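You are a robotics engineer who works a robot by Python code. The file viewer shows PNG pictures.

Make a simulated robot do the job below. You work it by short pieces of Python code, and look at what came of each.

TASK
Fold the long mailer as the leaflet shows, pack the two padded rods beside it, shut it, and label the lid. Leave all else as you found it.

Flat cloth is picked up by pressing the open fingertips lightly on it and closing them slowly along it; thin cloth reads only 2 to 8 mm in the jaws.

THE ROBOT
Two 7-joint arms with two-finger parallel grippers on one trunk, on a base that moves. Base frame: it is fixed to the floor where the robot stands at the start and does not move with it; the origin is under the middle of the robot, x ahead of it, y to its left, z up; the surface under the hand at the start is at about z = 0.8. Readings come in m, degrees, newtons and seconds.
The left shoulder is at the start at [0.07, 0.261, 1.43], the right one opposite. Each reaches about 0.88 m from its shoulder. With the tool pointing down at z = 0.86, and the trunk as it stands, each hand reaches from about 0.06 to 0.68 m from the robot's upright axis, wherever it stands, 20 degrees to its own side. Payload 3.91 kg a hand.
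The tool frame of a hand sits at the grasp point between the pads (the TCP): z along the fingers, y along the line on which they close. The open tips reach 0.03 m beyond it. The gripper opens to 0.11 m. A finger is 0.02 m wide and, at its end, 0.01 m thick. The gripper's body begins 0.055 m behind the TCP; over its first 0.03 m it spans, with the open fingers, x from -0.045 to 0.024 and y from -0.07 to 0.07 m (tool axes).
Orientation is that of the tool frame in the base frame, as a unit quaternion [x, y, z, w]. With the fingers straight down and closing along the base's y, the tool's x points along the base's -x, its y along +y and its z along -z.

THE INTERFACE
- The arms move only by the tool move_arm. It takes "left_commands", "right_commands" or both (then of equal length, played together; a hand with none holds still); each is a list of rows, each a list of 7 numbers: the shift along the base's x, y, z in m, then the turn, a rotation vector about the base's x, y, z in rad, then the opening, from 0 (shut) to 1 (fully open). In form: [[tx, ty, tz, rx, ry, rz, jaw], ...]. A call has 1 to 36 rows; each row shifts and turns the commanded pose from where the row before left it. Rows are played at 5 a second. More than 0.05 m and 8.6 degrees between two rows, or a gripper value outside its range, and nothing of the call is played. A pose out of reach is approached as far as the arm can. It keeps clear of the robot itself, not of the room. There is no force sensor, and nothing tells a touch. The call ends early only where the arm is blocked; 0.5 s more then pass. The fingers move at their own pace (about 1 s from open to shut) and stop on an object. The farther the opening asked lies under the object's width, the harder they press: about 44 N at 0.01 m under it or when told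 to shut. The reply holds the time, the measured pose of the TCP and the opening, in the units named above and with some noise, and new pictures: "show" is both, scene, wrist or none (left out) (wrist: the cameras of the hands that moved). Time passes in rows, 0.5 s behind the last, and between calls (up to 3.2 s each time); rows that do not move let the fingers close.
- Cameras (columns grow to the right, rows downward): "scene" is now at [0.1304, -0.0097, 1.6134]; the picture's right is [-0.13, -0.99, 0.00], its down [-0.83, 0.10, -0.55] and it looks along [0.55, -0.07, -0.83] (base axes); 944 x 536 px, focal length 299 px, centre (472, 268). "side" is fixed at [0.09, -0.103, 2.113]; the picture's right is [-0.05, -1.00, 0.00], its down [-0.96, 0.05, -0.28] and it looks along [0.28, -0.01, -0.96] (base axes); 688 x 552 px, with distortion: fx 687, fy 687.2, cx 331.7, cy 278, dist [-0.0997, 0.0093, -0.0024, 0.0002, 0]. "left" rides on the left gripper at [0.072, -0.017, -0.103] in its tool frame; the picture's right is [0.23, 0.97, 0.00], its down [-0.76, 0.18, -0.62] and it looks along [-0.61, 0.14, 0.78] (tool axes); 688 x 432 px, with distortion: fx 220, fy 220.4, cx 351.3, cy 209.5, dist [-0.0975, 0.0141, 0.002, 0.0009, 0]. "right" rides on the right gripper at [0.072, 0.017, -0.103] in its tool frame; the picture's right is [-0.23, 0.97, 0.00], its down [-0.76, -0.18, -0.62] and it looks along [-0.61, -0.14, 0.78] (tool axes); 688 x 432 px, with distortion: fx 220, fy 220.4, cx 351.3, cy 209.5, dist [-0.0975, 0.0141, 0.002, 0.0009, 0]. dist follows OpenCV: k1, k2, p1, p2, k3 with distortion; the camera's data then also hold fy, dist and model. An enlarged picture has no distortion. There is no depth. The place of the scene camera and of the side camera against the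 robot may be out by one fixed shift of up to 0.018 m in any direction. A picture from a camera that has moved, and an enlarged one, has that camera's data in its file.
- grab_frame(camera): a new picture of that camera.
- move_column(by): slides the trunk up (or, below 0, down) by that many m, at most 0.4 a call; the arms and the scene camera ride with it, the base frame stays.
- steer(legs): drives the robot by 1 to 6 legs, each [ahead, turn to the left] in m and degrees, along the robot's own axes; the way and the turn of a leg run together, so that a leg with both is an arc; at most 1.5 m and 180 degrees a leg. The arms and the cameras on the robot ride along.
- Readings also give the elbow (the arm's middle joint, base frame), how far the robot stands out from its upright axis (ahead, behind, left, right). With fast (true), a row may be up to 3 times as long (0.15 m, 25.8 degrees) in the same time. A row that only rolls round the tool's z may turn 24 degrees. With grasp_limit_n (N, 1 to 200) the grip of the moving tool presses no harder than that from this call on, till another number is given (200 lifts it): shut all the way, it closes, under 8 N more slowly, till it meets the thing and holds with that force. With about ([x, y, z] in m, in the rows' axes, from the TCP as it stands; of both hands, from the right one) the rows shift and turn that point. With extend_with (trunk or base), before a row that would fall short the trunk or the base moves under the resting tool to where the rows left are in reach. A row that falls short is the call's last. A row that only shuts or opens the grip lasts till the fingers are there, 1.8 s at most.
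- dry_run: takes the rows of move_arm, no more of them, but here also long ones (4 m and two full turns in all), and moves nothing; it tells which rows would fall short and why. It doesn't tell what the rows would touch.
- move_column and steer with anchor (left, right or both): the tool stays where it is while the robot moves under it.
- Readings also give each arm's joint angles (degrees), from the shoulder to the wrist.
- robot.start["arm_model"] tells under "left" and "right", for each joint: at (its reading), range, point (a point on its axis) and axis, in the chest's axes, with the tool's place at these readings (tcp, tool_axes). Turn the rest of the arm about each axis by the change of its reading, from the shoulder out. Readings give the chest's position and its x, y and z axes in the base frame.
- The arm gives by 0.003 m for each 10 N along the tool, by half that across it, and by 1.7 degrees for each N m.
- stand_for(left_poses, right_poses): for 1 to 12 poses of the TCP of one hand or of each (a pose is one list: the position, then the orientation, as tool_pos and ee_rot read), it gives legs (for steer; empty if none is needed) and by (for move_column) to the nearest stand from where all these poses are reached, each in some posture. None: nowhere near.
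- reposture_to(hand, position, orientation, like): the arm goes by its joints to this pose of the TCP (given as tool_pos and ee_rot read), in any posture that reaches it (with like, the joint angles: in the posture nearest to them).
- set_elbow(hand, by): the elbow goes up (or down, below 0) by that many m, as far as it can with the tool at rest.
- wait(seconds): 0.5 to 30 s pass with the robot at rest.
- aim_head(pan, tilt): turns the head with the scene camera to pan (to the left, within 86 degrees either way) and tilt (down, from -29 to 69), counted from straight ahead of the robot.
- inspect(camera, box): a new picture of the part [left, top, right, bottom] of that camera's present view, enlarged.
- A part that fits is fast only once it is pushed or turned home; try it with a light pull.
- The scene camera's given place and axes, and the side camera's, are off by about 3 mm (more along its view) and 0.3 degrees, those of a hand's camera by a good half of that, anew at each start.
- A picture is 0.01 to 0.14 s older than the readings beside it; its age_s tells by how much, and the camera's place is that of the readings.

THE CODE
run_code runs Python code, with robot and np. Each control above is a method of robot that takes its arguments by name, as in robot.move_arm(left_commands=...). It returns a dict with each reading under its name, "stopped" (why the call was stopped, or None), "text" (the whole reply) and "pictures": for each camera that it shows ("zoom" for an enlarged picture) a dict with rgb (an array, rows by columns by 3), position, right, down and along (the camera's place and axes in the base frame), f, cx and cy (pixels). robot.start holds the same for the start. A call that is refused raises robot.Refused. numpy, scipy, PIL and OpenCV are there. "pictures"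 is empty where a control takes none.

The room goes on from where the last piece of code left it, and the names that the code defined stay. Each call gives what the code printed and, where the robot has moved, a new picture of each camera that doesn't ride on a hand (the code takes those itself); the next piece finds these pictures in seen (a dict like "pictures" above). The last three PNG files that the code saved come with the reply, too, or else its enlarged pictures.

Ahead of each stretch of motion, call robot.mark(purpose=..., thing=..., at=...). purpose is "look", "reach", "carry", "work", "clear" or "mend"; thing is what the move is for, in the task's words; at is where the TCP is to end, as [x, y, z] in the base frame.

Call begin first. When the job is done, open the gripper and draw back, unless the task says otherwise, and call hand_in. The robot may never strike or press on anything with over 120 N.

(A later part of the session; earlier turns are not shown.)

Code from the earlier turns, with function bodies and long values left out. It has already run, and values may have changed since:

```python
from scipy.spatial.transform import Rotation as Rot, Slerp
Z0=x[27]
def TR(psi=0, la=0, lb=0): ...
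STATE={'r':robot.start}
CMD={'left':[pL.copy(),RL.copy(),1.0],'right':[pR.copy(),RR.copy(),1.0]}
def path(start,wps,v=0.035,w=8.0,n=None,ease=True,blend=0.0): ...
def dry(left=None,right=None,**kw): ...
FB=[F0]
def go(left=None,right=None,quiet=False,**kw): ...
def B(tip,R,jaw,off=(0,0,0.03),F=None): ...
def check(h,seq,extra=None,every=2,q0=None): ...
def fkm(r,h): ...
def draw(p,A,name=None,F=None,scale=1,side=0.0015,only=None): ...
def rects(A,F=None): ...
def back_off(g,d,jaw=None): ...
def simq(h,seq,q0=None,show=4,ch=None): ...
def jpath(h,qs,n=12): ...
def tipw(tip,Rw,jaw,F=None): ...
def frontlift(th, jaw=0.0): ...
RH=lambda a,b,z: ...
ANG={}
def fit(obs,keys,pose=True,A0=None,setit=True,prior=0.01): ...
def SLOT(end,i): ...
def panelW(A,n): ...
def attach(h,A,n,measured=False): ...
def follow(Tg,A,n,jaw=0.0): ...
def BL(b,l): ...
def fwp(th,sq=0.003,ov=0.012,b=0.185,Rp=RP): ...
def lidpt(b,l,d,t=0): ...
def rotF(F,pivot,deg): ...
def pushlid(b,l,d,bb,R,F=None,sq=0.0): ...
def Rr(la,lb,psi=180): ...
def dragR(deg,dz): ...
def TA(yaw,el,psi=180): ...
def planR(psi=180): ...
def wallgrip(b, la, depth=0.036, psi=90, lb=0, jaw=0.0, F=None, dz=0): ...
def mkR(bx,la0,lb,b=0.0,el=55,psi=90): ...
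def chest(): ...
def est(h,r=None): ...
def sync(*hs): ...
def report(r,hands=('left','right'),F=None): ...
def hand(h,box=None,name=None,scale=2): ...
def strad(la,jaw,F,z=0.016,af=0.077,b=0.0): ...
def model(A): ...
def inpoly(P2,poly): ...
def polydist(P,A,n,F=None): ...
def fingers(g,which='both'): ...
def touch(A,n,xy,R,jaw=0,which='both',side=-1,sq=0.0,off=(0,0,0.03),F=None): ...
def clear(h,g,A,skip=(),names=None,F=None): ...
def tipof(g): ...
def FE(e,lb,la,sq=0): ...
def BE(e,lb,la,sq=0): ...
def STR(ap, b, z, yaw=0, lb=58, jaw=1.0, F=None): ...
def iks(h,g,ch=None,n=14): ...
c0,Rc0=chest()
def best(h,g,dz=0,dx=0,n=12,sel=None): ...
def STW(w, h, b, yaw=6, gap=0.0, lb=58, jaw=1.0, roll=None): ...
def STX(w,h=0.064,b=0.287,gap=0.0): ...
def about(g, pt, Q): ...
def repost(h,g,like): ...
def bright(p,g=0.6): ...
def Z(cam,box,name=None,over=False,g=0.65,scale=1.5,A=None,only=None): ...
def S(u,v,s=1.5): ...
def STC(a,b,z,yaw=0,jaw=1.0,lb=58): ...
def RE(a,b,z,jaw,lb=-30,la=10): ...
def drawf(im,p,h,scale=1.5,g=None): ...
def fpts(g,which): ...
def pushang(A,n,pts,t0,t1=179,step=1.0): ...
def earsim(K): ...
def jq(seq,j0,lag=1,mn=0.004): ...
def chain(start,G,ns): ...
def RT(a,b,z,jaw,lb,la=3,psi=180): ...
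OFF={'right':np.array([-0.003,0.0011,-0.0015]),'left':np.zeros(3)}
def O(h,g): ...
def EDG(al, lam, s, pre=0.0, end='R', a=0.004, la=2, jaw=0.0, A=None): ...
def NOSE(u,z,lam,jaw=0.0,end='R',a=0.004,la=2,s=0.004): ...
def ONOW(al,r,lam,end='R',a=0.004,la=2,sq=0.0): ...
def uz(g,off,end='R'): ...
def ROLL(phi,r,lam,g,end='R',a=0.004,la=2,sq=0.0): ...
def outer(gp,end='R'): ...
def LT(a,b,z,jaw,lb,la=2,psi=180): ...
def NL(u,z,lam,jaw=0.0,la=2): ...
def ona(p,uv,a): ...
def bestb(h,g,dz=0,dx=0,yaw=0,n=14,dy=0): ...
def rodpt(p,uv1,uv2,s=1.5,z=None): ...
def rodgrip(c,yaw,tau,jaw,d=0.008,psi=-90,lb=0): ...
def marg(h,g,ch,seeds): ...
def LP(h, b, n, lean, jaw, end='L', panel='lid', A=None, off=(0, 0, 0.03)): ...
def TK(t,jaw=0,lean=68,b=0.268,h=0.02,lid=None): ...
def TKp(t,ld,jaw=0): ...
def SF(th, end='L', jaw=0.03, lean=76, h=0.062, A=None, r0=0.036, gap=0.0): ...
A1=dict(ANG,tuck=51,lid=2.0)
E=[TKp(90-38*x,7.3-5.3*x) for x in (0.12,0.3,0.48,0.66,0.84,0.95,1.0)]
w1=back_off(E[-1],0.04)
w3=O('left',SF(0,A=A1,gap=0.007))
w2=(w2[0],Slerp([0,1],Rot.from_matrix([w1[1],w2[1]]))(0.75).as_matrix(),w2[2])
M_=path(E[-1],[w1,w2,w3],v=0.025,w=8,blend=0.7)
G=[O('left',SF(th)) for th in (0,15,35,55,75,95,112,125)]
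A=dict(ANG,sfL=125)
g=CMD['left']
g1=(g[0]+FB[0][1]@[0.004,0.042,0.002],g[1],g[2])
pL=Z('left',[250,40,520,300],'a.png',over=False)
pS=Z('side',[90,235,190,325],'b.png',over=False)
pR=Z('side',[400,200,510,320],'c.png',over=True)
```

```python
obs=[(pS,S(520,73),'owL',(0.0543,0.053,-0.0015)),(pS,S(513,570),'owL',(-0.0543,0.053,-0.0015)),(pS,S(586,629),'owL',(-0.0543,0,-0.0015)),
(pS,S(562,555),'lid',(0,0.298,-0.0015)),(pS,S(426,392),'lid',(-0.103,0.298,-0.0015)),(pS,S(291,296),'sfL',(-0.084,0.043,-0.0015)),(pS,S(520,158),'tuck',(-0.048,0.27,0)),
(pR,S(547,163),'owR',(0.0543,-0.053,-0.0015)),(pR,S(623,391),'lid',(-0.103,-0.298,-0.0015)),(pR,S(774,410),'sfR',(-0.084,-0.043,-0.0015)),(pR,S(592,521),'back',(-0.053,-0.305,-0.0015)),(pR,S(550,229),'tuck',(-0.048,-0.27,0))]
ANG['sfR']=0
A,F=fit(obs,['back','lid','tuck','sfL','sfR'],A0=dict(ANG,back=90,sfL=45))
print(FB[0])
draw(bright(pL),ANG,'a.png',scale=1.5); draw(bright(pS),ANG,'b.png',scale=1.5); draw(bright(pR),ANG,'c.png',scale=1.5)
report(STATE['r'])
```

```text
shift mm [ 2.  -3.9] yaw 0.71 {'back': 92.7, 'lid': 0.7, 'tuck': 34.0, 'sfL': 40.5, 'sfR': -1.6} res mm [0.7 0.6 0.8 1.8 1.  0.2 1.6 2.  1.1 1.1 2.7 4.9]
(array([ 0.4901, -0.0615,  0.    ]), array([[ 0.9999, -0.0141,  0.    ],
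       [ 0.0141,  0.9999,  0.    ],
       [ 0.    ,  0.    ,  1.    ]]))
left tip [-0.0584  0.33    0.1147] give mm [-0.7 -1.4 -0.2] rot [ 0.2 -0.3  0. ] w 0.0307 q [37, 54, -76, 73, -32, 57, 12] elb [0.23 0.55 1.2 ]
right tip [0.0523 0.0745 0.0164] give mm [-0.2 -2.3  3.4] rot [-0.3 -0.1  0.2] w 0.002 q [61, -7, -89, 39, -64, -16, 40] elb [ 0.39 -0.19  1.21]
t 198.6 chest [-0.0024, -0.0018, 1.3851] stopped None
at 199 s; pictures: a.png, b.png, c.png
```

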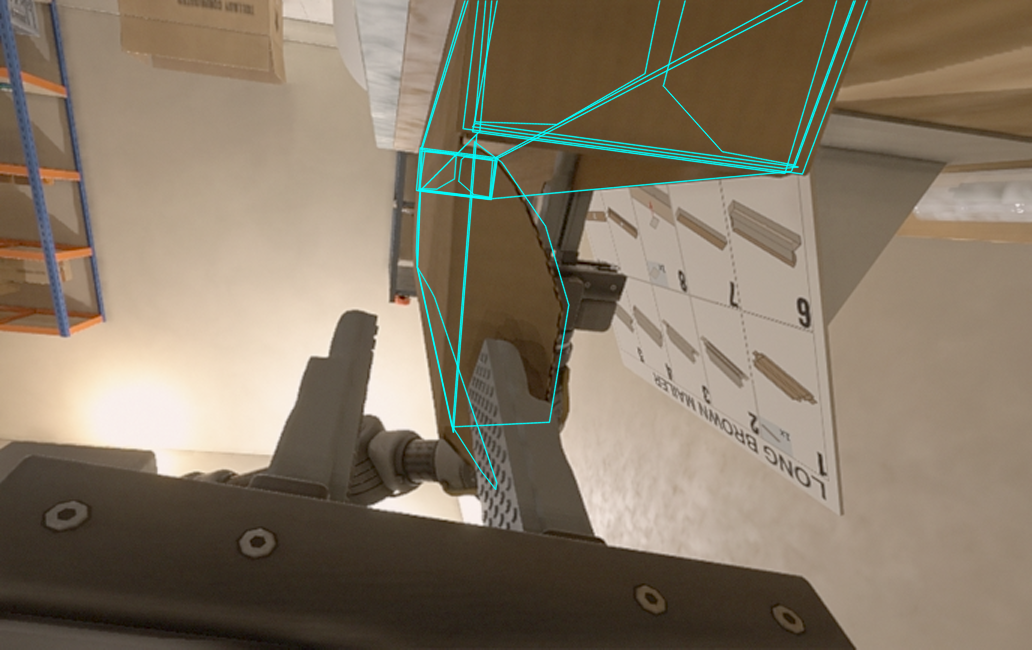

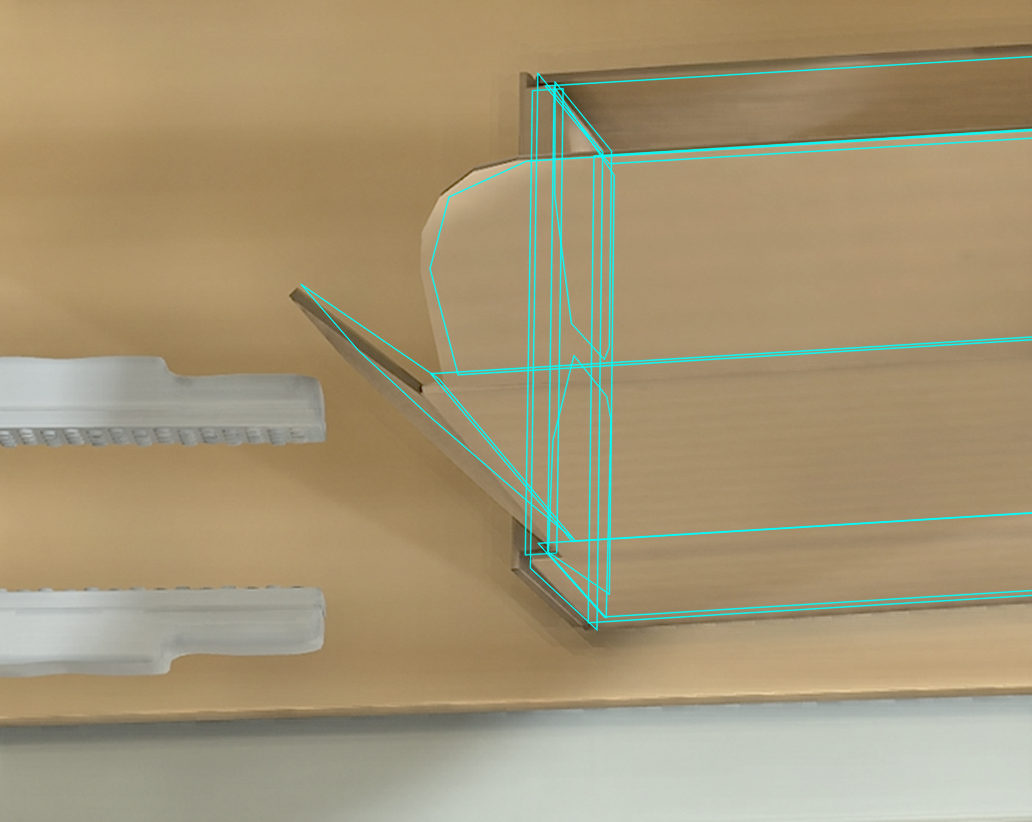

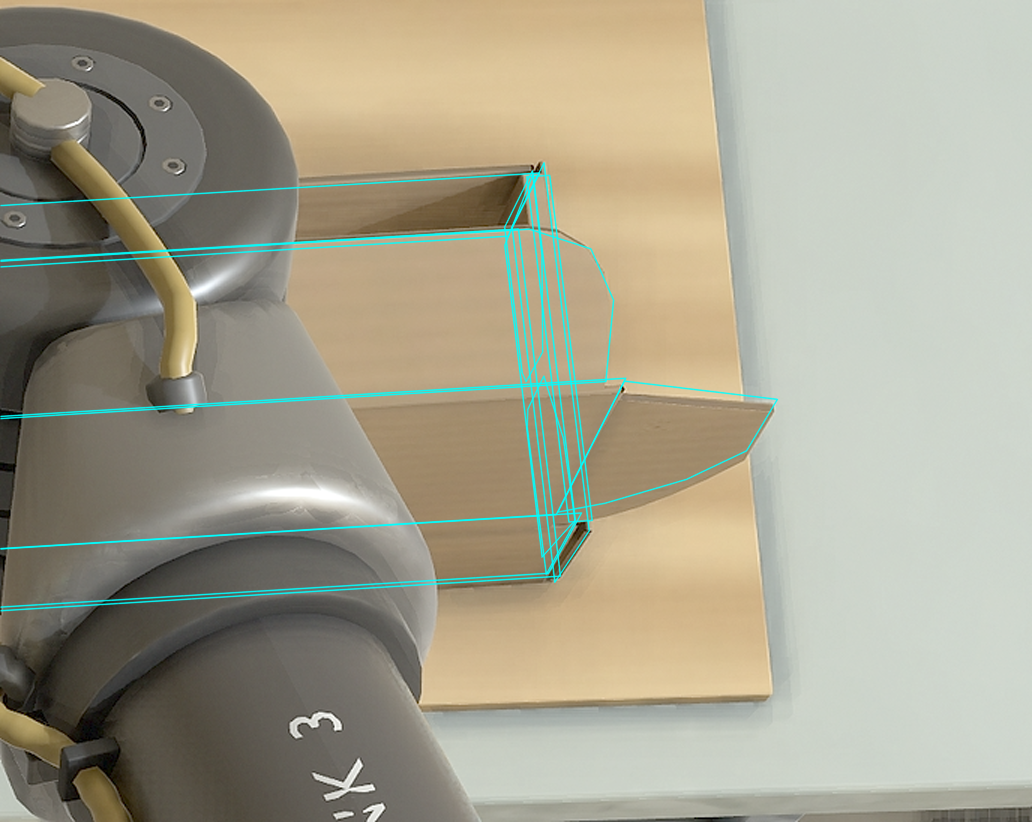

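```python
ANG.update(tuck=42,sfR=0)
OFF['left']=np.array([-0.0005,0.0,0])
k=dict(jaw=0.04,r0=0.040)
G=[O('left',SF(40,gap=0.005,**k))]
G=path(CMD['left'],G,n=2,ease=False)+[O('left',SF(th,**k)) for th in (45,58,72,86)]
G=[(g[0],g[1],0.04/0.11) for g in G]
for g in G: print(tipof(g),clear('left',g,ANG))
dry(left=G)
robot.mark(purpose='work',thing="lid's left side flap",at=[float(x) for x in G[-1][0]])
r=go(left=G)
A=dict(ANG,sfL=86)
pL=Z('left',[250,40,520,300],'a.png',over=True,A=A,only=('lid','sfL'))
pS=Z('side',[90,235,190,325],'b.png',over=False)
```

```text
[-0.058  0.331  0.114] f+/sfL 4 f+/lid 30 f-/sfL 42 f-/lid 43
[-0.058  0.33   0.114] f+/sfL 3 f+/lid 30 f-/sfL 41 f-/lid 41
[-0.051  0.325  0.114] f+/sfL -1 f+/lid 28 f-/sfL 33 f-/lid 33
[-0.046  0.319  0.113] f+/sfL -1 f-/sfL 25 f-/lid 25 f+/lid 26
[-0.042  0.312  0.113] f+/sfL -1 f-/lid 18 f-/sfL 18 f+/lid 25
[-0.04   0.304  0.113] f+/sfL -1 f-/sfL 12 f-/lid 12 f+/lid 25
left n 6 max step 0.0084 4.9
every row is in reach
left tip [-0.0413  0.3028  0.1116] give mm [-0.8 -0.9 -1.3] rot [ 0.  -0.2 -0.2] w 0.0402 q [40, 50, -76, 70, -37, 56, 20] elb [0.25 0.53 1.19]
right tip [0.0532 0.0756 0.0172] give mm [ 0.7 -1.2  4.2] rot [-0.2  0.1  0.2] w 0.0021 q [61, -7, -89, 39, -64, -15, 39] elb [ 0.4  -0.18  1.21]
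t 200.2 chest [-0.0014, -0.0004, 1.3858] stopped None
at 200 s; pictures: scene, side, a.png, b.png
```

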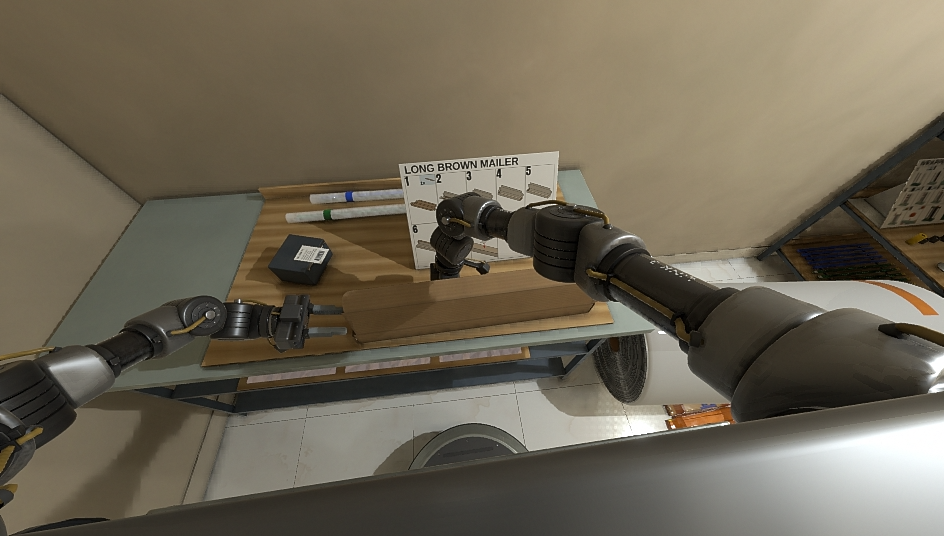

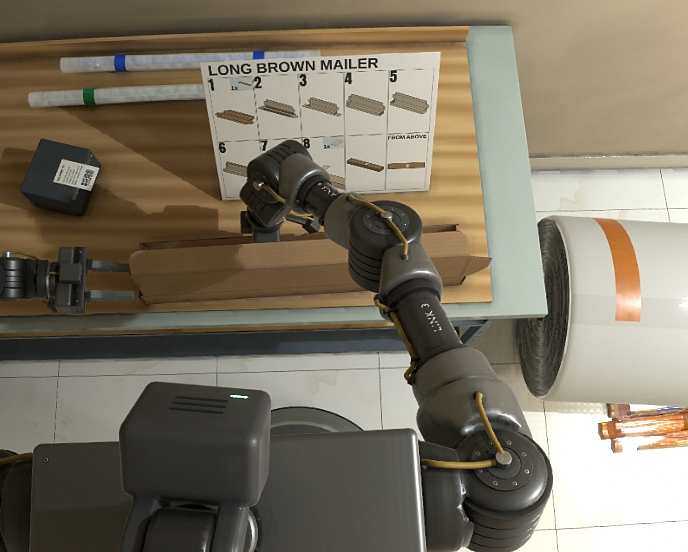

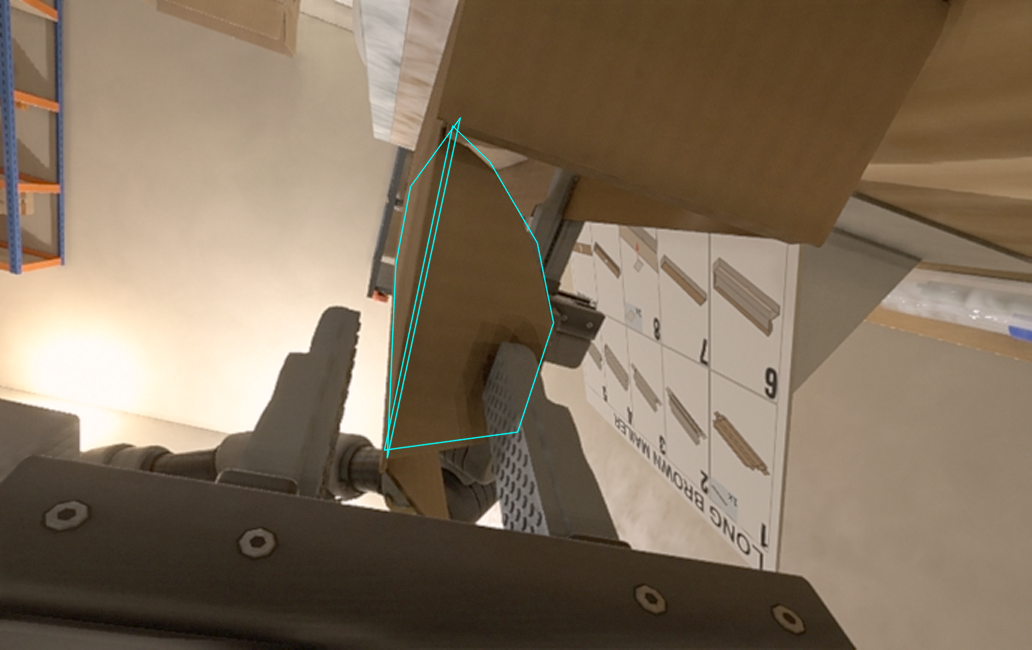

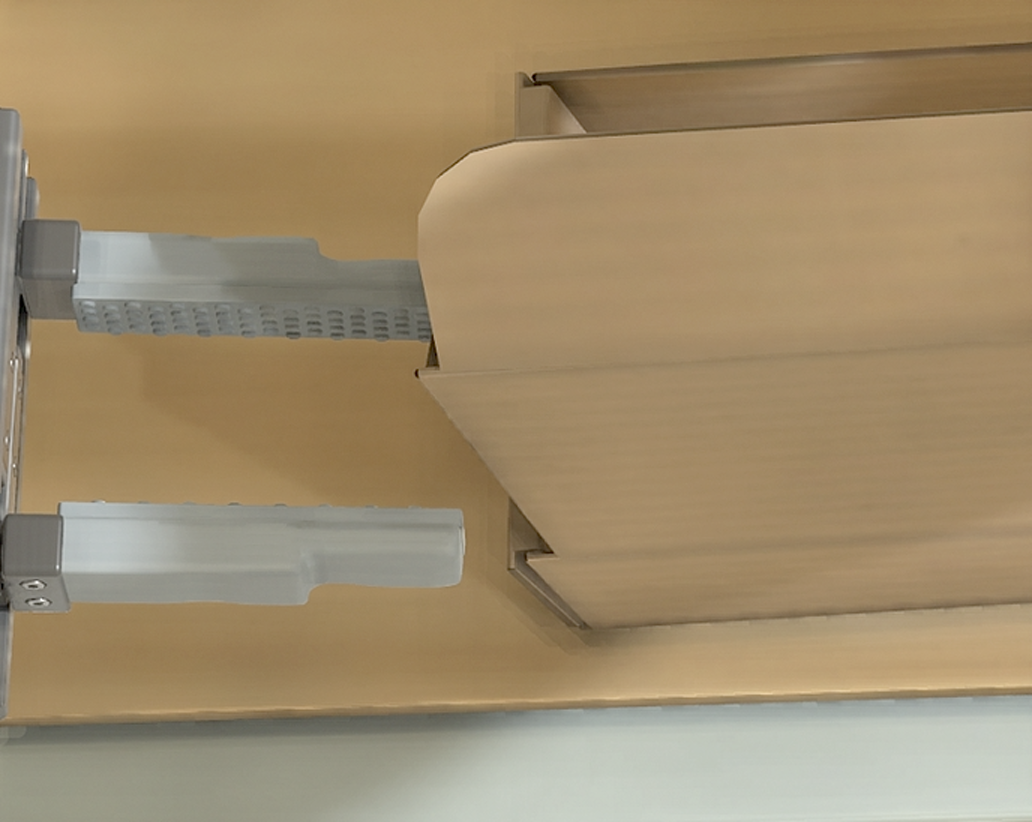

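```python
G=[O('left',SF(th,jaw=j,r0=0.040)) for th,j in ((97,0.036),(108,0.031),(119,0.031),(130,0.026))]
gs=O('left',LP(0.062,0.2705,0.0017,76,0.0))
mid=((G[-1][0]+gs[0])/2,gs[1],0.0)
G+= [mid,gs,gs,gs]
for g in G: print(tipof(g),round(g[2]*.11,3))
dry(left=G)
robot.mark(purpose='work',thing="lid's left side flap",at=[float(x) for x in gs[0]])
r=go(left=G)
A=dict(ANG,sfL=171)
pL=Z('left',[250,40,520,300],'a.png',over=False)
pS=Z('side',[90,235,190,325],'b.png',over=False)
```

```text
[-0.038  0.298  0.113] 0.036
[-0.037  0.292  0.113] 0.031
[-0.039  0.286  0.113] 0.031
[-0.039  0.282  0.113] 0.026
[-0.042  0.276  0.113] 0.0
[-0.046  0.271  0.113] 0.0
[-0.046  0.271  0.113] 0.0
[-0.046  0.271  0.113] 0.0
left n 8 max step 0.0065 0.0
every row is in reach
left tip [-0.0456  0.2821  0.1116] give mm [-0.2 11.5 -1.5] rot [0.3 0.1 0.6] w 0.0035 q [37, 49, -73, 74, -36, 51, 22] elb [0.24 0.53 1.18]
right tip [0.0539 0.0756 0.017 ] give mm [ 1.3 -1.2  4. ] rot [-0.3 -0.2 -0.1] w 0.0021 q [61, -6, -89, 40, -64, -16, 40] elb [ 0.4  -0.19  1.2 ]
t 201.8 chest [-0.0015, 0.0022, 1.3864] stopped None
at 202 s; pictures: scene, side, a.png, b.png
```

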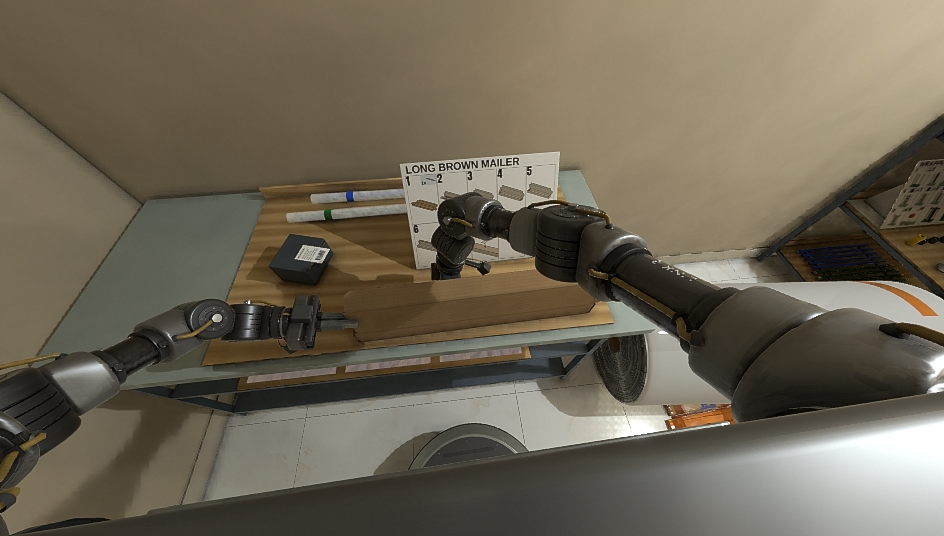

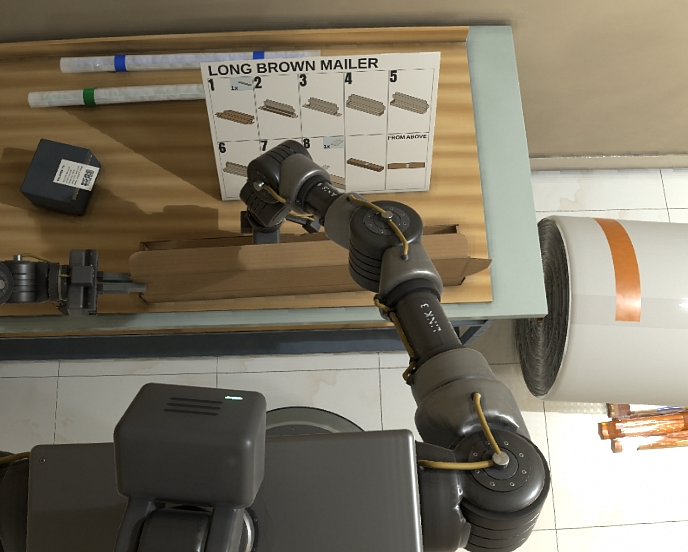

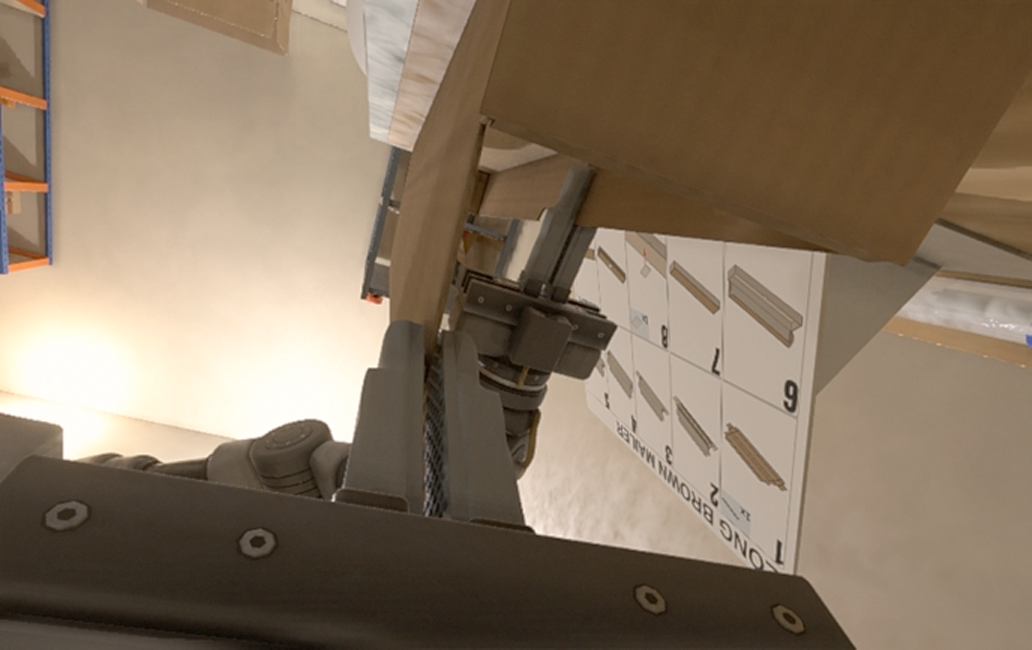

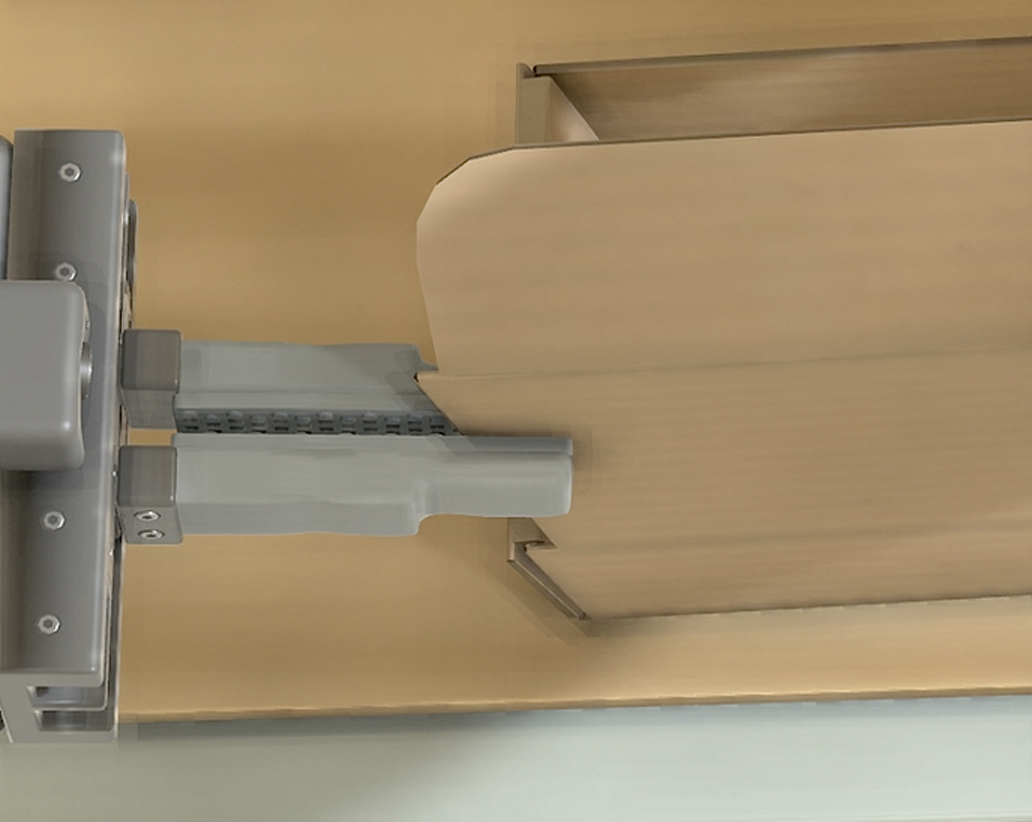

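```python
A2=dict(ANG,back=85)
g0=CMD['left']
G=[(g0[0]+FB[0][1]@[0,0.006,-0.0007],g0[1],0.0),(g0[0]+FB[0][1]@[0,0.0115,-0.0015],g0[1],0.0)]
ga=O('left',LP(0.061,0.2825,0.0025,76,0.0,A=dict(ANG,back=88.5)))
gb=O('left',LP(0.061,0.2825,0.0025,76,0.0,A=A2))
G+=[ga,gb]
gc=O('left',LP(0.061,0.284,0.006,76,0.026/0.11,A=A2))
gd=O('left',LP(0.061,0.288,0.009,76,0.026/0.11,A=A2))
ge=O('left',LP(0.062,0.298,0.011,76,0.026/0.11,A=A2))
gf=O('left',LP(0.065,0.315,0.012,76,0.026/0.11,A=A2))
gg=O('left',LP(0.068,0.325,0.014,76,0.026/0.11,A=A2))
G+=[gc,gd,gd,ge,gf,gg]
for g in G: print(tipof(g),round(g[2]*.11,3))
dry(left=G)
robot.mark(purpose='clear',thing="lid's left side flap",at=[float(x) for x in gg[0]])
r=go(left=G)
A=dict(ANG,sfL=91,back=83)
pL=Z('left',[250,40,520,300],'a.png',over=False)
pS=Z('side',[90,235,190,325],'b.png',over=False)
pR=Z('side',[400,200,510,320],'c.png',over=False)
```

```text
[-0.046  0.277  0.113] 0.0
[-0.046  0.282  0.112] 0.0
[-0.053  0.283  0.113] 0.0
[-0.06   0.283  0.112] 0.0
[-0.057  0.284  0.113] 0.026
[-0.054  0.288  0.113] 0.026
[-0.054  0.288  0.113] 0.026
[-0.052  0.298  0.114] 0.026
[-0.051  0.315  0.117] 0.026
[-0.049  0.325  0.12 ] 0.026
left n 10 max step 0.0173 4.2
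every row is in reach
left tip [-0.0509  0.3266  0.1209] give mm [-1.7  1.6  0.9] rot [0.1 0.  0.1] w 0.0256 q [37, 54, -74, 74, -34, 56, 14] elb [0.23 0.55 1.2 ]
right tip [0.054  0.0759 0.0174] give mm [ 1.3 -0.9  4.5] rot [-0.2 -0.2  0. ] w 0.0021 q [61, -7, -89, 39, -64, -16, 40] elb [ 0.39 -0.18  1.2 ]
t 204.2 chest [-0.0009, -0.0008, 1.3868] stopped None
at 204 s; pictures: scene, side, a.png, b.png, c.png
```

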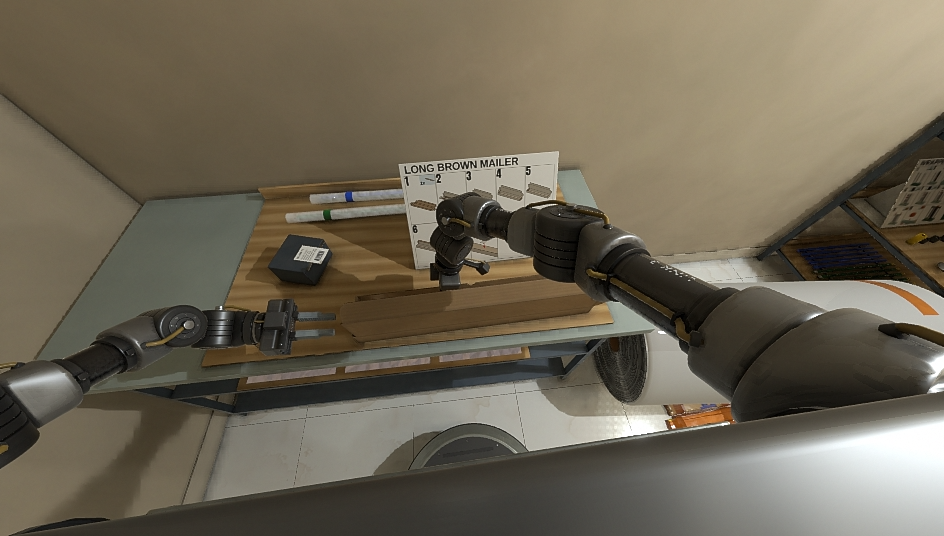

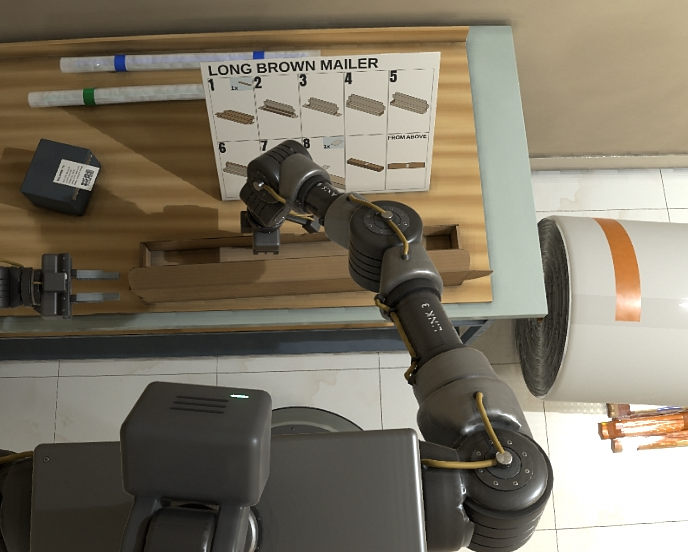

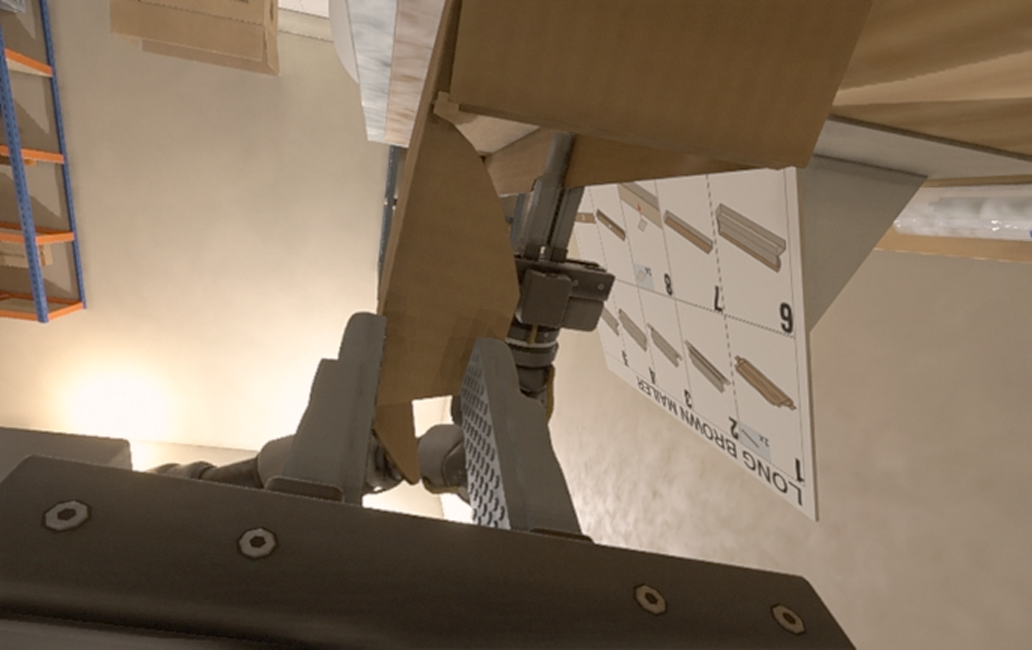

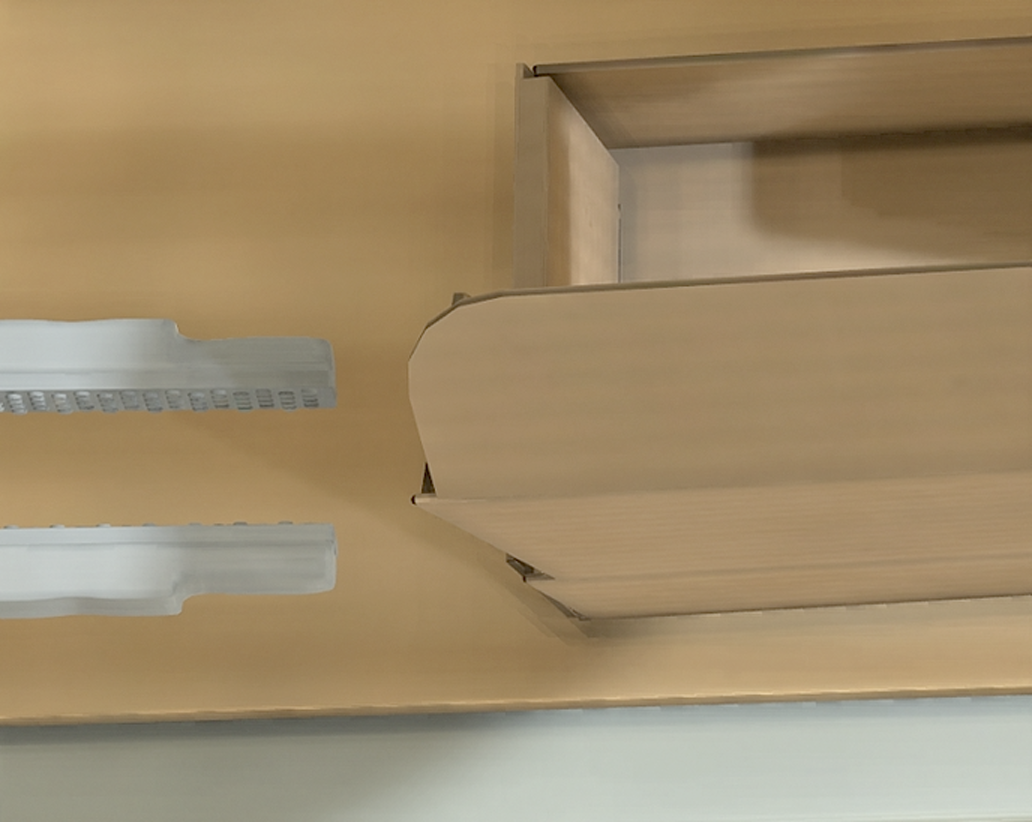

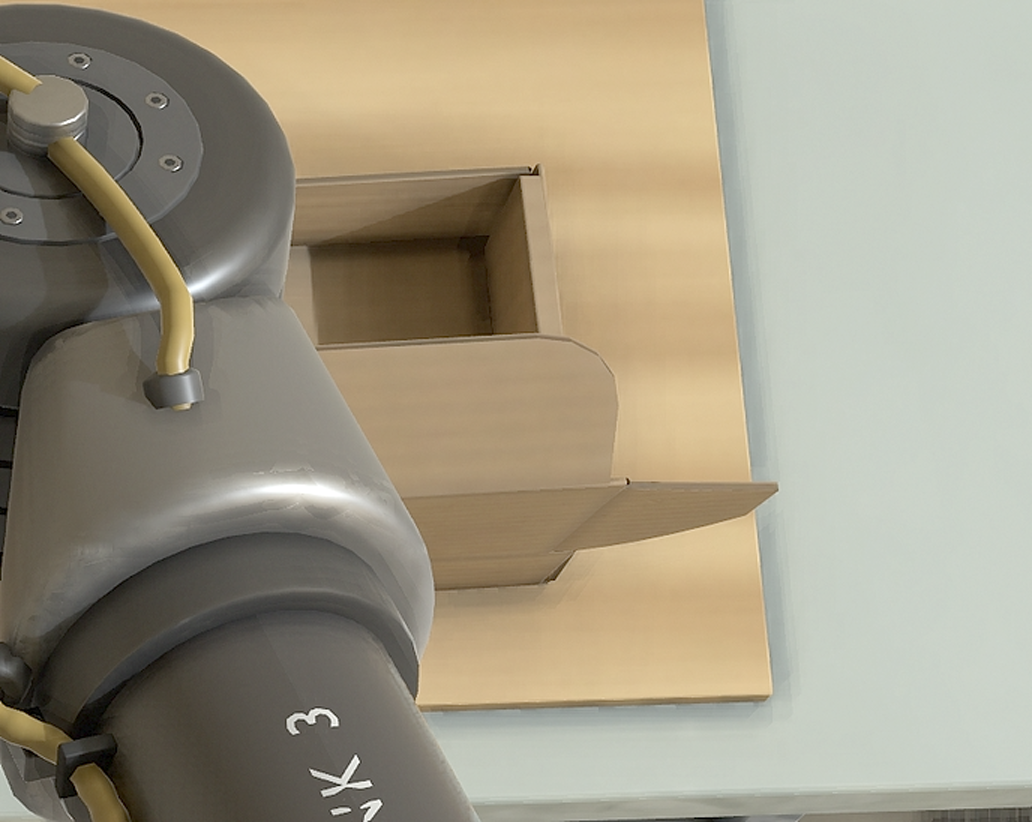

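```python
obs=[(pS,S(517,64),'owL',(0.0543,0.053,-0.0015)),(pS,S(583,620),'owL',(-0.0543,0,-0.0015)),
(pS,S(555,580),'lid',(0,0.298,-0.0015)),(pS,S(415,503),'lid',(-0.103,0.298,-0.0015)),(pS,S(454,292),'sfL',(-0.084,0.043,-0.0015)),(pS,S(515,291),'tuck',(-0.048,0.27,0)),
(pR,S(541,165),'owR',(0.0543,-0.053,-0.0015)),(pR,S(627,483),'lid',(-0.103,-0.298,-0.0015)),(pR,S(778,490),'sfR',(-0.084,-0.043,-0.0015)),(pR,S(552,336),'tuck',(-0.048,-0.27,0)),
(pL,S(519,303),'sfL',(-0.046,0.043,-0.0015)),(pL,S(807,167),'owL',(0.0543,0.053,-0.0015)),(pL,S(419,484),'tuck',(-0.048,0.278,0))]
A,F=fit(obs,['back','lid','tuck','sfL','sfR'],A0=dict(ANG,back=83,sfL=90))
print(FB[0])
draw(bright(pL),ANG,'a.png',scale=1.5); draw(bright(pS),ANG,'b.png',scale=1.5); draw(bright(pR),ANG,'c.png',scale=1.5)
report(STATE['r'])
```

```text
shift mm [1.  1.7] yaw -0.24 {'back': 86.6, 'lid': -4.0, 'tuck': 41.0, 'sfL': 93.6, 'sfR': -1.1} res mm [0.1 1.9 2.4 0.7 0.8 0.8 2.3 0.8 0.6 3.9 5.3 3.5 2.1]
(array([ 0.4911, -0.0598,  0.    ]), array([[ 1.    , -0.0098,  0.    ],
       [ 0.0098,  1.    ,  0.    ],
       [ 0.    ,  0.    ,  1.    ]]))
left tip [-0.0533  0.3247  0.1209] give mm [-1.7  1.6  0.9] rot [0.1 0.  0.1] w 0.0256 q [37, 54, -74, 74, -34, 56, 14] elb [0.23 0.55 1.2 ]
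right tip [0.0526 0.0745 0.0174] give mm [ 1.3 -0.9  4.5] rot [-0.2 -0.2  0. ] w 0.0021 q [61, -7, -89, 39, -64, -16, 40] elb [ 0.39 -0.18  1.2 ]
t 204.2 chest [-0.0009, -0.0008, 1.3868] stopped None
at 204 s; pictures: a.png, b.png, c.png
```

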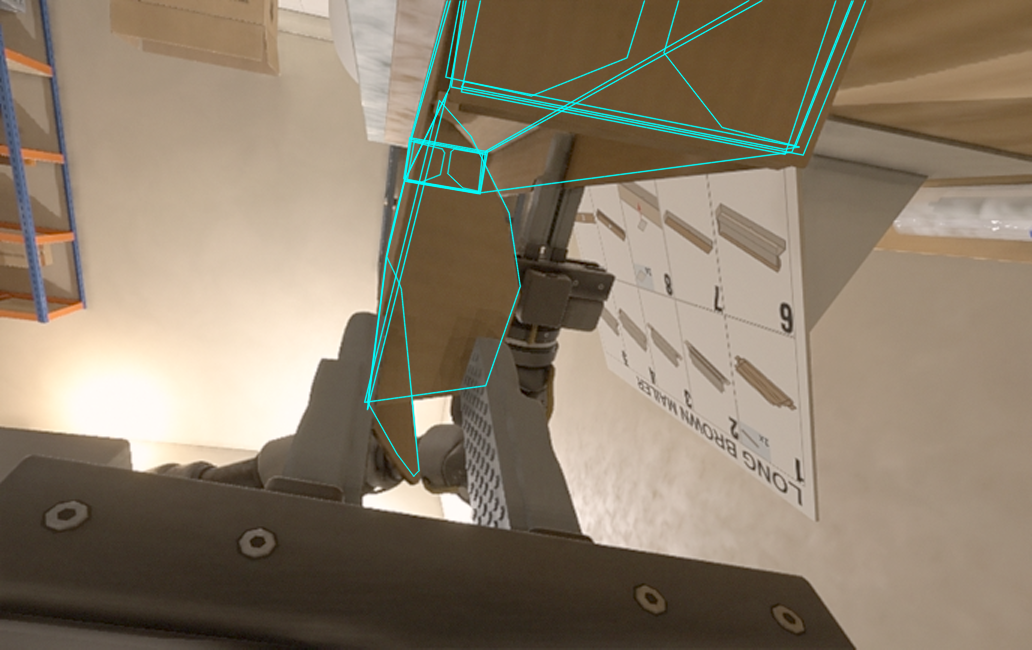

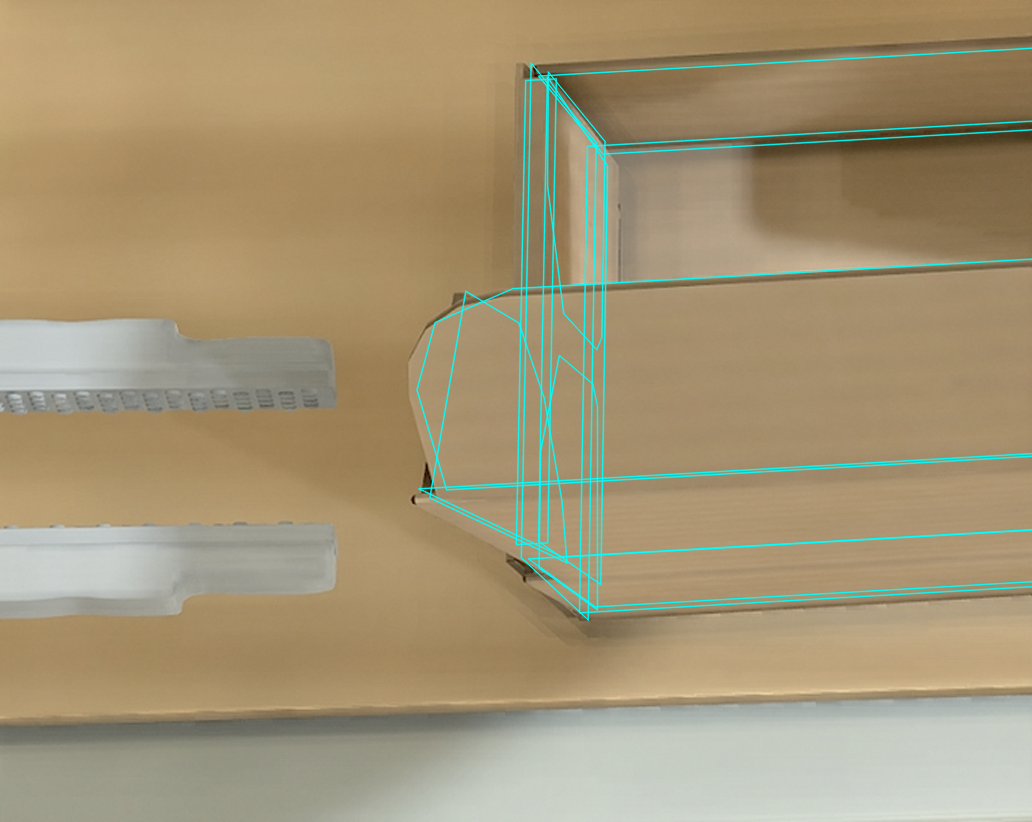

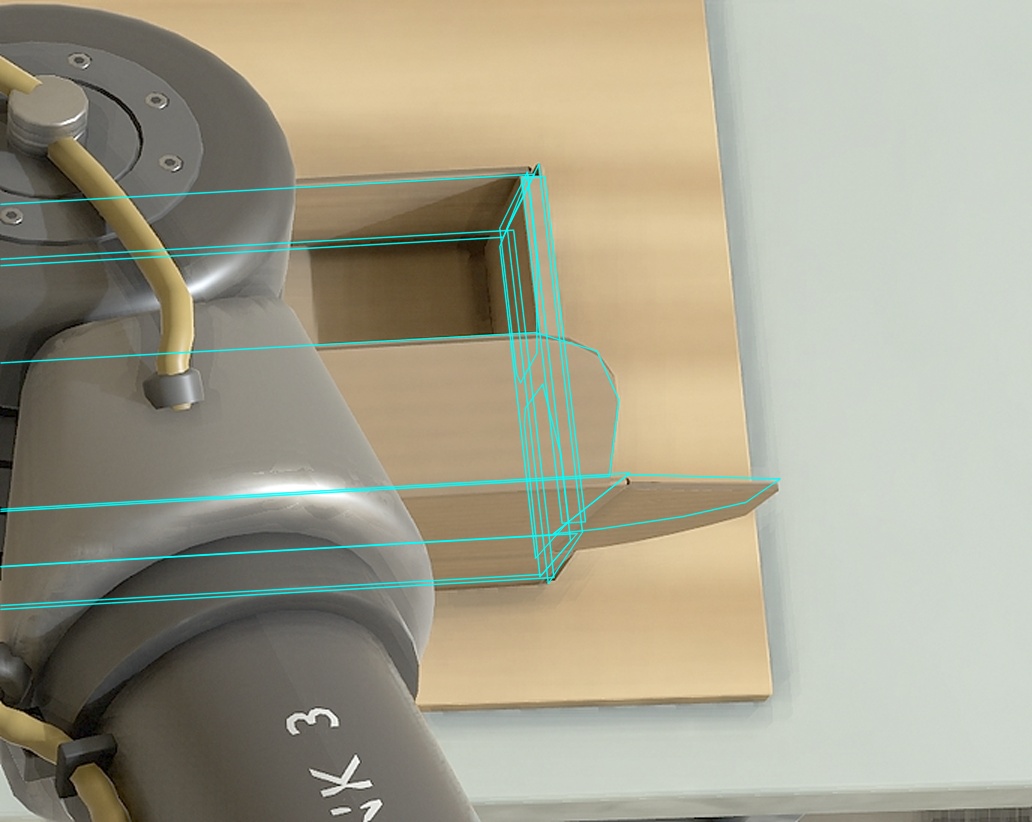

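```python
ANG.update(back=83.5,lid=-0.5,tuck=43,sfL=92,sfR=0)
OFF['left']=np.zeros(3)
gH=wallgrip(-0.07,0,psi=-90,lb=18,jaw=0.03/0.11)
print(best('left',gH,dz=chest()[0][2]-c0[2]))
L1=B([0.02,0.325,Z0+0.125],TR(-90,0,66),0.03/0.11)
L2=B([0.053,0.24,Z0+0.115],TR(-90,0,50),0.03/0.11)
L3=B([0.053,-0.05,Z0+0.085],TR(-90,0,18),0.03/0.11)
L4=B([0.053,-0.062,Z0+0.045],TR(-90,0,18),0.03/0.11)
Ls=path(CMD['left'],[L1,L2,L3,L4,gH],v=0.035,w=8,blend=0.6)
R0=(CMD['right'][0]+[0,0,0.004],CMD['right'][1],0.03/0.11)
R1=B([0.053,0.068,Z0+0.07],TR(90,0,-10),0.03/0.11)
R2=B([0.05,-0.20,Z0+0.11],TR(90,0,-50),0.03/0.11)
R3=B([0.01,-0.335,Z0+0.12],TR(90,-3,-72),0.04/0.11)
R4=LP(0.066,0.362,0.0,76,0.04/0.11,'R')
R5=LP(0.063,0.356,-0.036,76,0.04/0.11,'R')
R6=SF(0,'R',jaw=0.04,r0=0.040,gap=0.007)
Rs=path(R0,[R1,R2,R3,R4,R5,R6],v=0.035,w=8,blend=0.6)
print(len(Ls),len(Rs))
ex={k:v for k,v in rects(ANG).items() if k in('lid','tuck','sfL','sfR','back')}
check('left',Ls,ex); check('right',Rs,ex)
simq('left',Ls); simq('right',Rs)
for g in Rs[-10:]: print(tipof(g),clear('right',g,ANG))
for g in Ls[:6]+Ls[-4:]: print(tipof(g),clear('left',g,ANG))
```

```text
[(2, [45, -21, -26, 23, -37, -55, -22], [0.34, 0.11, 1.16]), (2, [44, -21, -25, 24, -36, -57, -25], [0.33, 0.11, 1.16])]
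18 20
 row 17 ik err 0.0022 0.6 [  67.  -22. -135.   31.  -33.   22.   74.]
left end q [  67.  -22. -135.   31.  -33.   22.   74.] elbow [0.376 0.097 1.234]
  f+-z 0.012@17; f--z 0.012@17
right end q [ 44.  57. -92.  54. -42.  79.  -7.] elbow [ 0.23  -0.561  1.219]
  f--sfR 0.007@18; f+-sfR 0.012@16
   0 [ 40.  53. -76.  72. -36.  55.  15.] 0.0 0.0 [0.24 0.54 1.2 ]
   4 [ 55.  43. -81.  71. -45.  32.  26.] 0.0 0.0 [0.31 0.5  1.22]
   8 [ 60.  29. -83.  77. -49.   6.  40.] 0.0 0.0 [0.37 0.41 1.22]
   12 [ 65.   6. -89.  64. -57.  -7.  51.] 0.0 0.0 [0.41 0.27 1.23]
   16 [  65.  -22. -116.   24.  -47.   15.   55.] 0.0 0.0 [0.37 0.09 1.23]
   17 [  67.  -22. -135.   31.  -33.   22.   74.] 0.0022 0.6 [0.38 0.1  1.23]
   0 [ 61.  -5. -87.  44. -66. -17.  42.] 0.0 0.0 [ 0.4  -0.2   1.21]
   4 [ 59.  19. -77.  71. -65. -11.  41.] 0.0 0.0 [ 0.39 -0.36  1.21]
   8 [ 54.  38. -71.  70. -60.  14.  22.] 0.0 0.0 [ 0.33 -0.47  1.21]
   12 [ 57.  44. -85.  45. -59.  57.   1.] 0.0 0.0 [ 0.32 -0.5   1.23]
   16 [  52.   49. -104.   37.  -38.   91.   -1.] 0.0 0.0 [ 0.28 -0.53  1.21]
   19 [ 44.  57. -92.  54. -42.  79.  -7.] 0.0 0.0 [ 0.23 -0.56  1.22]
[ 0.047 -0.206  0.11 ] body/tuck 29 f-/front 51 f+/front 54 body/lid 56
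[ 0.039 -0.236  0.113] body/tuck 23 body/sfR 46 body/lid 49 f-/front 52
[ 0.03  -0.268  0.115] body/tuck 35 body/sfR 37 body/lid 53 f-/front 54
[ 0.021 -0.299  0.117] body/sfR 44 f+/sfR 51 f+/stR 55 f+/iwR 55
[ 0.009 -0.328  0.119] f+/sfR 41 f+/lid 52 f+/stR 60 f+/owR 60
[-0.017 -0.344  0.119] f+/sfR 18 f+/lid 46 f+/tuck 58 cam/table 63
[-0.049 -0.356  0.117] f+/sfR 10 f-/sfR 39 f+/lid 53 cam/table 56
[-0.081 -0.359  0.114] f-/sfR 15 f+/sfR 37 cam/table 49 f-/lid 57
[-0.102 -0.348  0.109] f-/sfR 6 cam/table 45 f-/lid 46 f+/sfR 55
[-0.105 -0.335  0.108] f-/sfR 7 f-/lid 34 cam/table 44 f-/tuck 50
[-0.038  0.323  0.121] f-/sfL 21 f-/lid 22 f+/sfL 23 f-/tuck 36
[-0.01   0.324  0.123] f-/sfL 22 f+/sfL 36 f-/lid 39 f-/tuck 49
[0.017 0.318 0.124] f-/sfL 24 f+/sfL 59 body/disp 60 f-/lid 62
[0.032 0.294 0.121] f-/sfL 29 body/disp 57 f+/stL 60 f-/stL 60
[0.044 0.264 0.118] f-/sfL 37 body/tuck 40 body/sfL 46 f+/front 57
[0.052 0.234 0.114] body/sfL 27 body/tuck 34 f-/sfL 48 f+/front 56
[ 0.053 -0.044  0.081] f-/front 29 f+/front 29 body/tuck 35 cam/tuck 54
[ 0.053 -0.059  0.055] f-/front 14 f+/front 14 body/tuck 35 f-/base 52
[ 0.053 -0.067  0.028] f-/front 13 f+/front 13 f-/base 25 f+/table 28
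[ 0.053 -0.07   0.015] f-/base 12 f+/front 13 f-/front 13 f+/table 15
at 204 s; pictures: none, as the robot has not moved
```

```python
for b in (-0.04,0.045):
    for lb in (18,30,40):
        g=wallgrip(b,0,psi=-90,lb=lb,depth=0.034)
        print(b,lb,marg('left',g,chest(),[[60,0,-85,60,-55,-5,50],[50,0,-50,50,-50,-30,10],[70,0,-110,50,-50,0,70]]),clear('left',g,ANG,skip=('front',)))
```

```text
-0.04 18 (7, [66, -16, -117, 34, -44, 12, 59], [0.39, 0.13, 1.23]) f+/base 14 f-/base 14 f+/table 17 f-/table 17
-0.04 30 (17, [58, -6, -92, 39, -46, 3, 39], [0.39, 0.19, 1.19]) f+/base 12 f-/base 12 f+/table 15 f-/table 15
-0.04 40 (22, [60, -1, -108, 46, -27, 16, 51], [0.39, 0.22, 1.19]) cam/front 4 f+/base 11 f-/base 11 f+/table 14
0.045 18 (24, [61, 1, -93, 50, -55, -7, 43], [0.4, 0.24, 1.2]) f+/base 14 f-/base 14 f+/table 17 f-/table 17
0.045 30 (31, [57, 8, -89, 54, -47, 0, 38], [0.39, 0.28, 1.18]) f+/base 12 f-/base 12 f+/table 15 f-/table 15
0.045 40 (34, [61, 11, -107, 57, -26, 15, 48], [0.39, 0.3, 1.2]) cam/front 4 f+/base 11 f-/base 11 f+/table 14
at 204 s; pictures: none, as the robot has not moved
```

```python
gH=wallgrip(-0.042,0,psi=-90,lb=28,jaw=0.03/0.11,depth=0.034)
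L3=B([0.056,-0.005,Z0+0.085],TR(-90,0,30),0.03/0.11)
L4=B([0.055,-0.028,Z0+0.045],TR(-90,0,28),0.03/0.11)
Ls=path(CMD['left'],[L1,L2,L3,L4,gH],n=20,blend=0.6)
R5=LP(0.063,0.358,-0.038,76,0.04/0.11,'R')
Rs=path(R0,[R1,R2,R3,R4,R5,R6],v=0.035,w=8,blend=0.6)
Rs=[(g[0],g[1],0.03/0.11 if i<8 else 0.04/0.11) for i,g in enumerate(Rs)]
Ls=[(g[0],g[1],0.03/0.11) for g in Ls]
pre=[(R0[0],R0[1],0.0),R0]
Lpre=[tuple(CMD['left'])]*2
dry(left=Ls,right=Rs)
# nearest approach of the two hands
print(min(np.linalg.norm(a[0]-b[0]) for a,b in zip(Ls,Rs)))
robot.mark(purpose='clear',thing="mailer's front wall",at=[float(x) for x in R0[0]])
r=go(right=pre,quiet=True)
robot.mark(purpose='reach',thing="lid's right side flap, and the front wall to steady the mailer",at=[float(x) for x in R6[0]])
r=go(left=Ls,right=Rs)
pH=Z('right',[170,40,440,300],'a.png',over=True)
pL=Z('left',[200,0,520,300],'b.png',over=True)
pR=Z('side',[400,200,510,320],'c.png',over=True)
```

```text
left n 20 max step 0.027 4.5
right n 20 max step 0.034 5.1
every row is in reach
0.3014314756401307
left tip [ 0.0534 -0.043   0.0167] give mm [ 0.4 -0.9 -0.4] rot [-0.1 -0.1 -0.3] w 0.0298 q [59, -8, -94, 38, -47, 2, 40] elb [0.39 0.18 1.19]
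right tip [-0.1036 -0.3367  0.1057] give mm [ 1.2 -1.8 -2.3] rot [0.1 0.  0.1] w 0.0398 q [46, 54, -94, 48, -51, 82, -16] elb [ 0.24 -0.55  1.21]
t 210.2 chest [-0.001, -0.0008, 1.386] stopped None
at 210 s; pictures: scene, side, a.png, b.png, c.png
```

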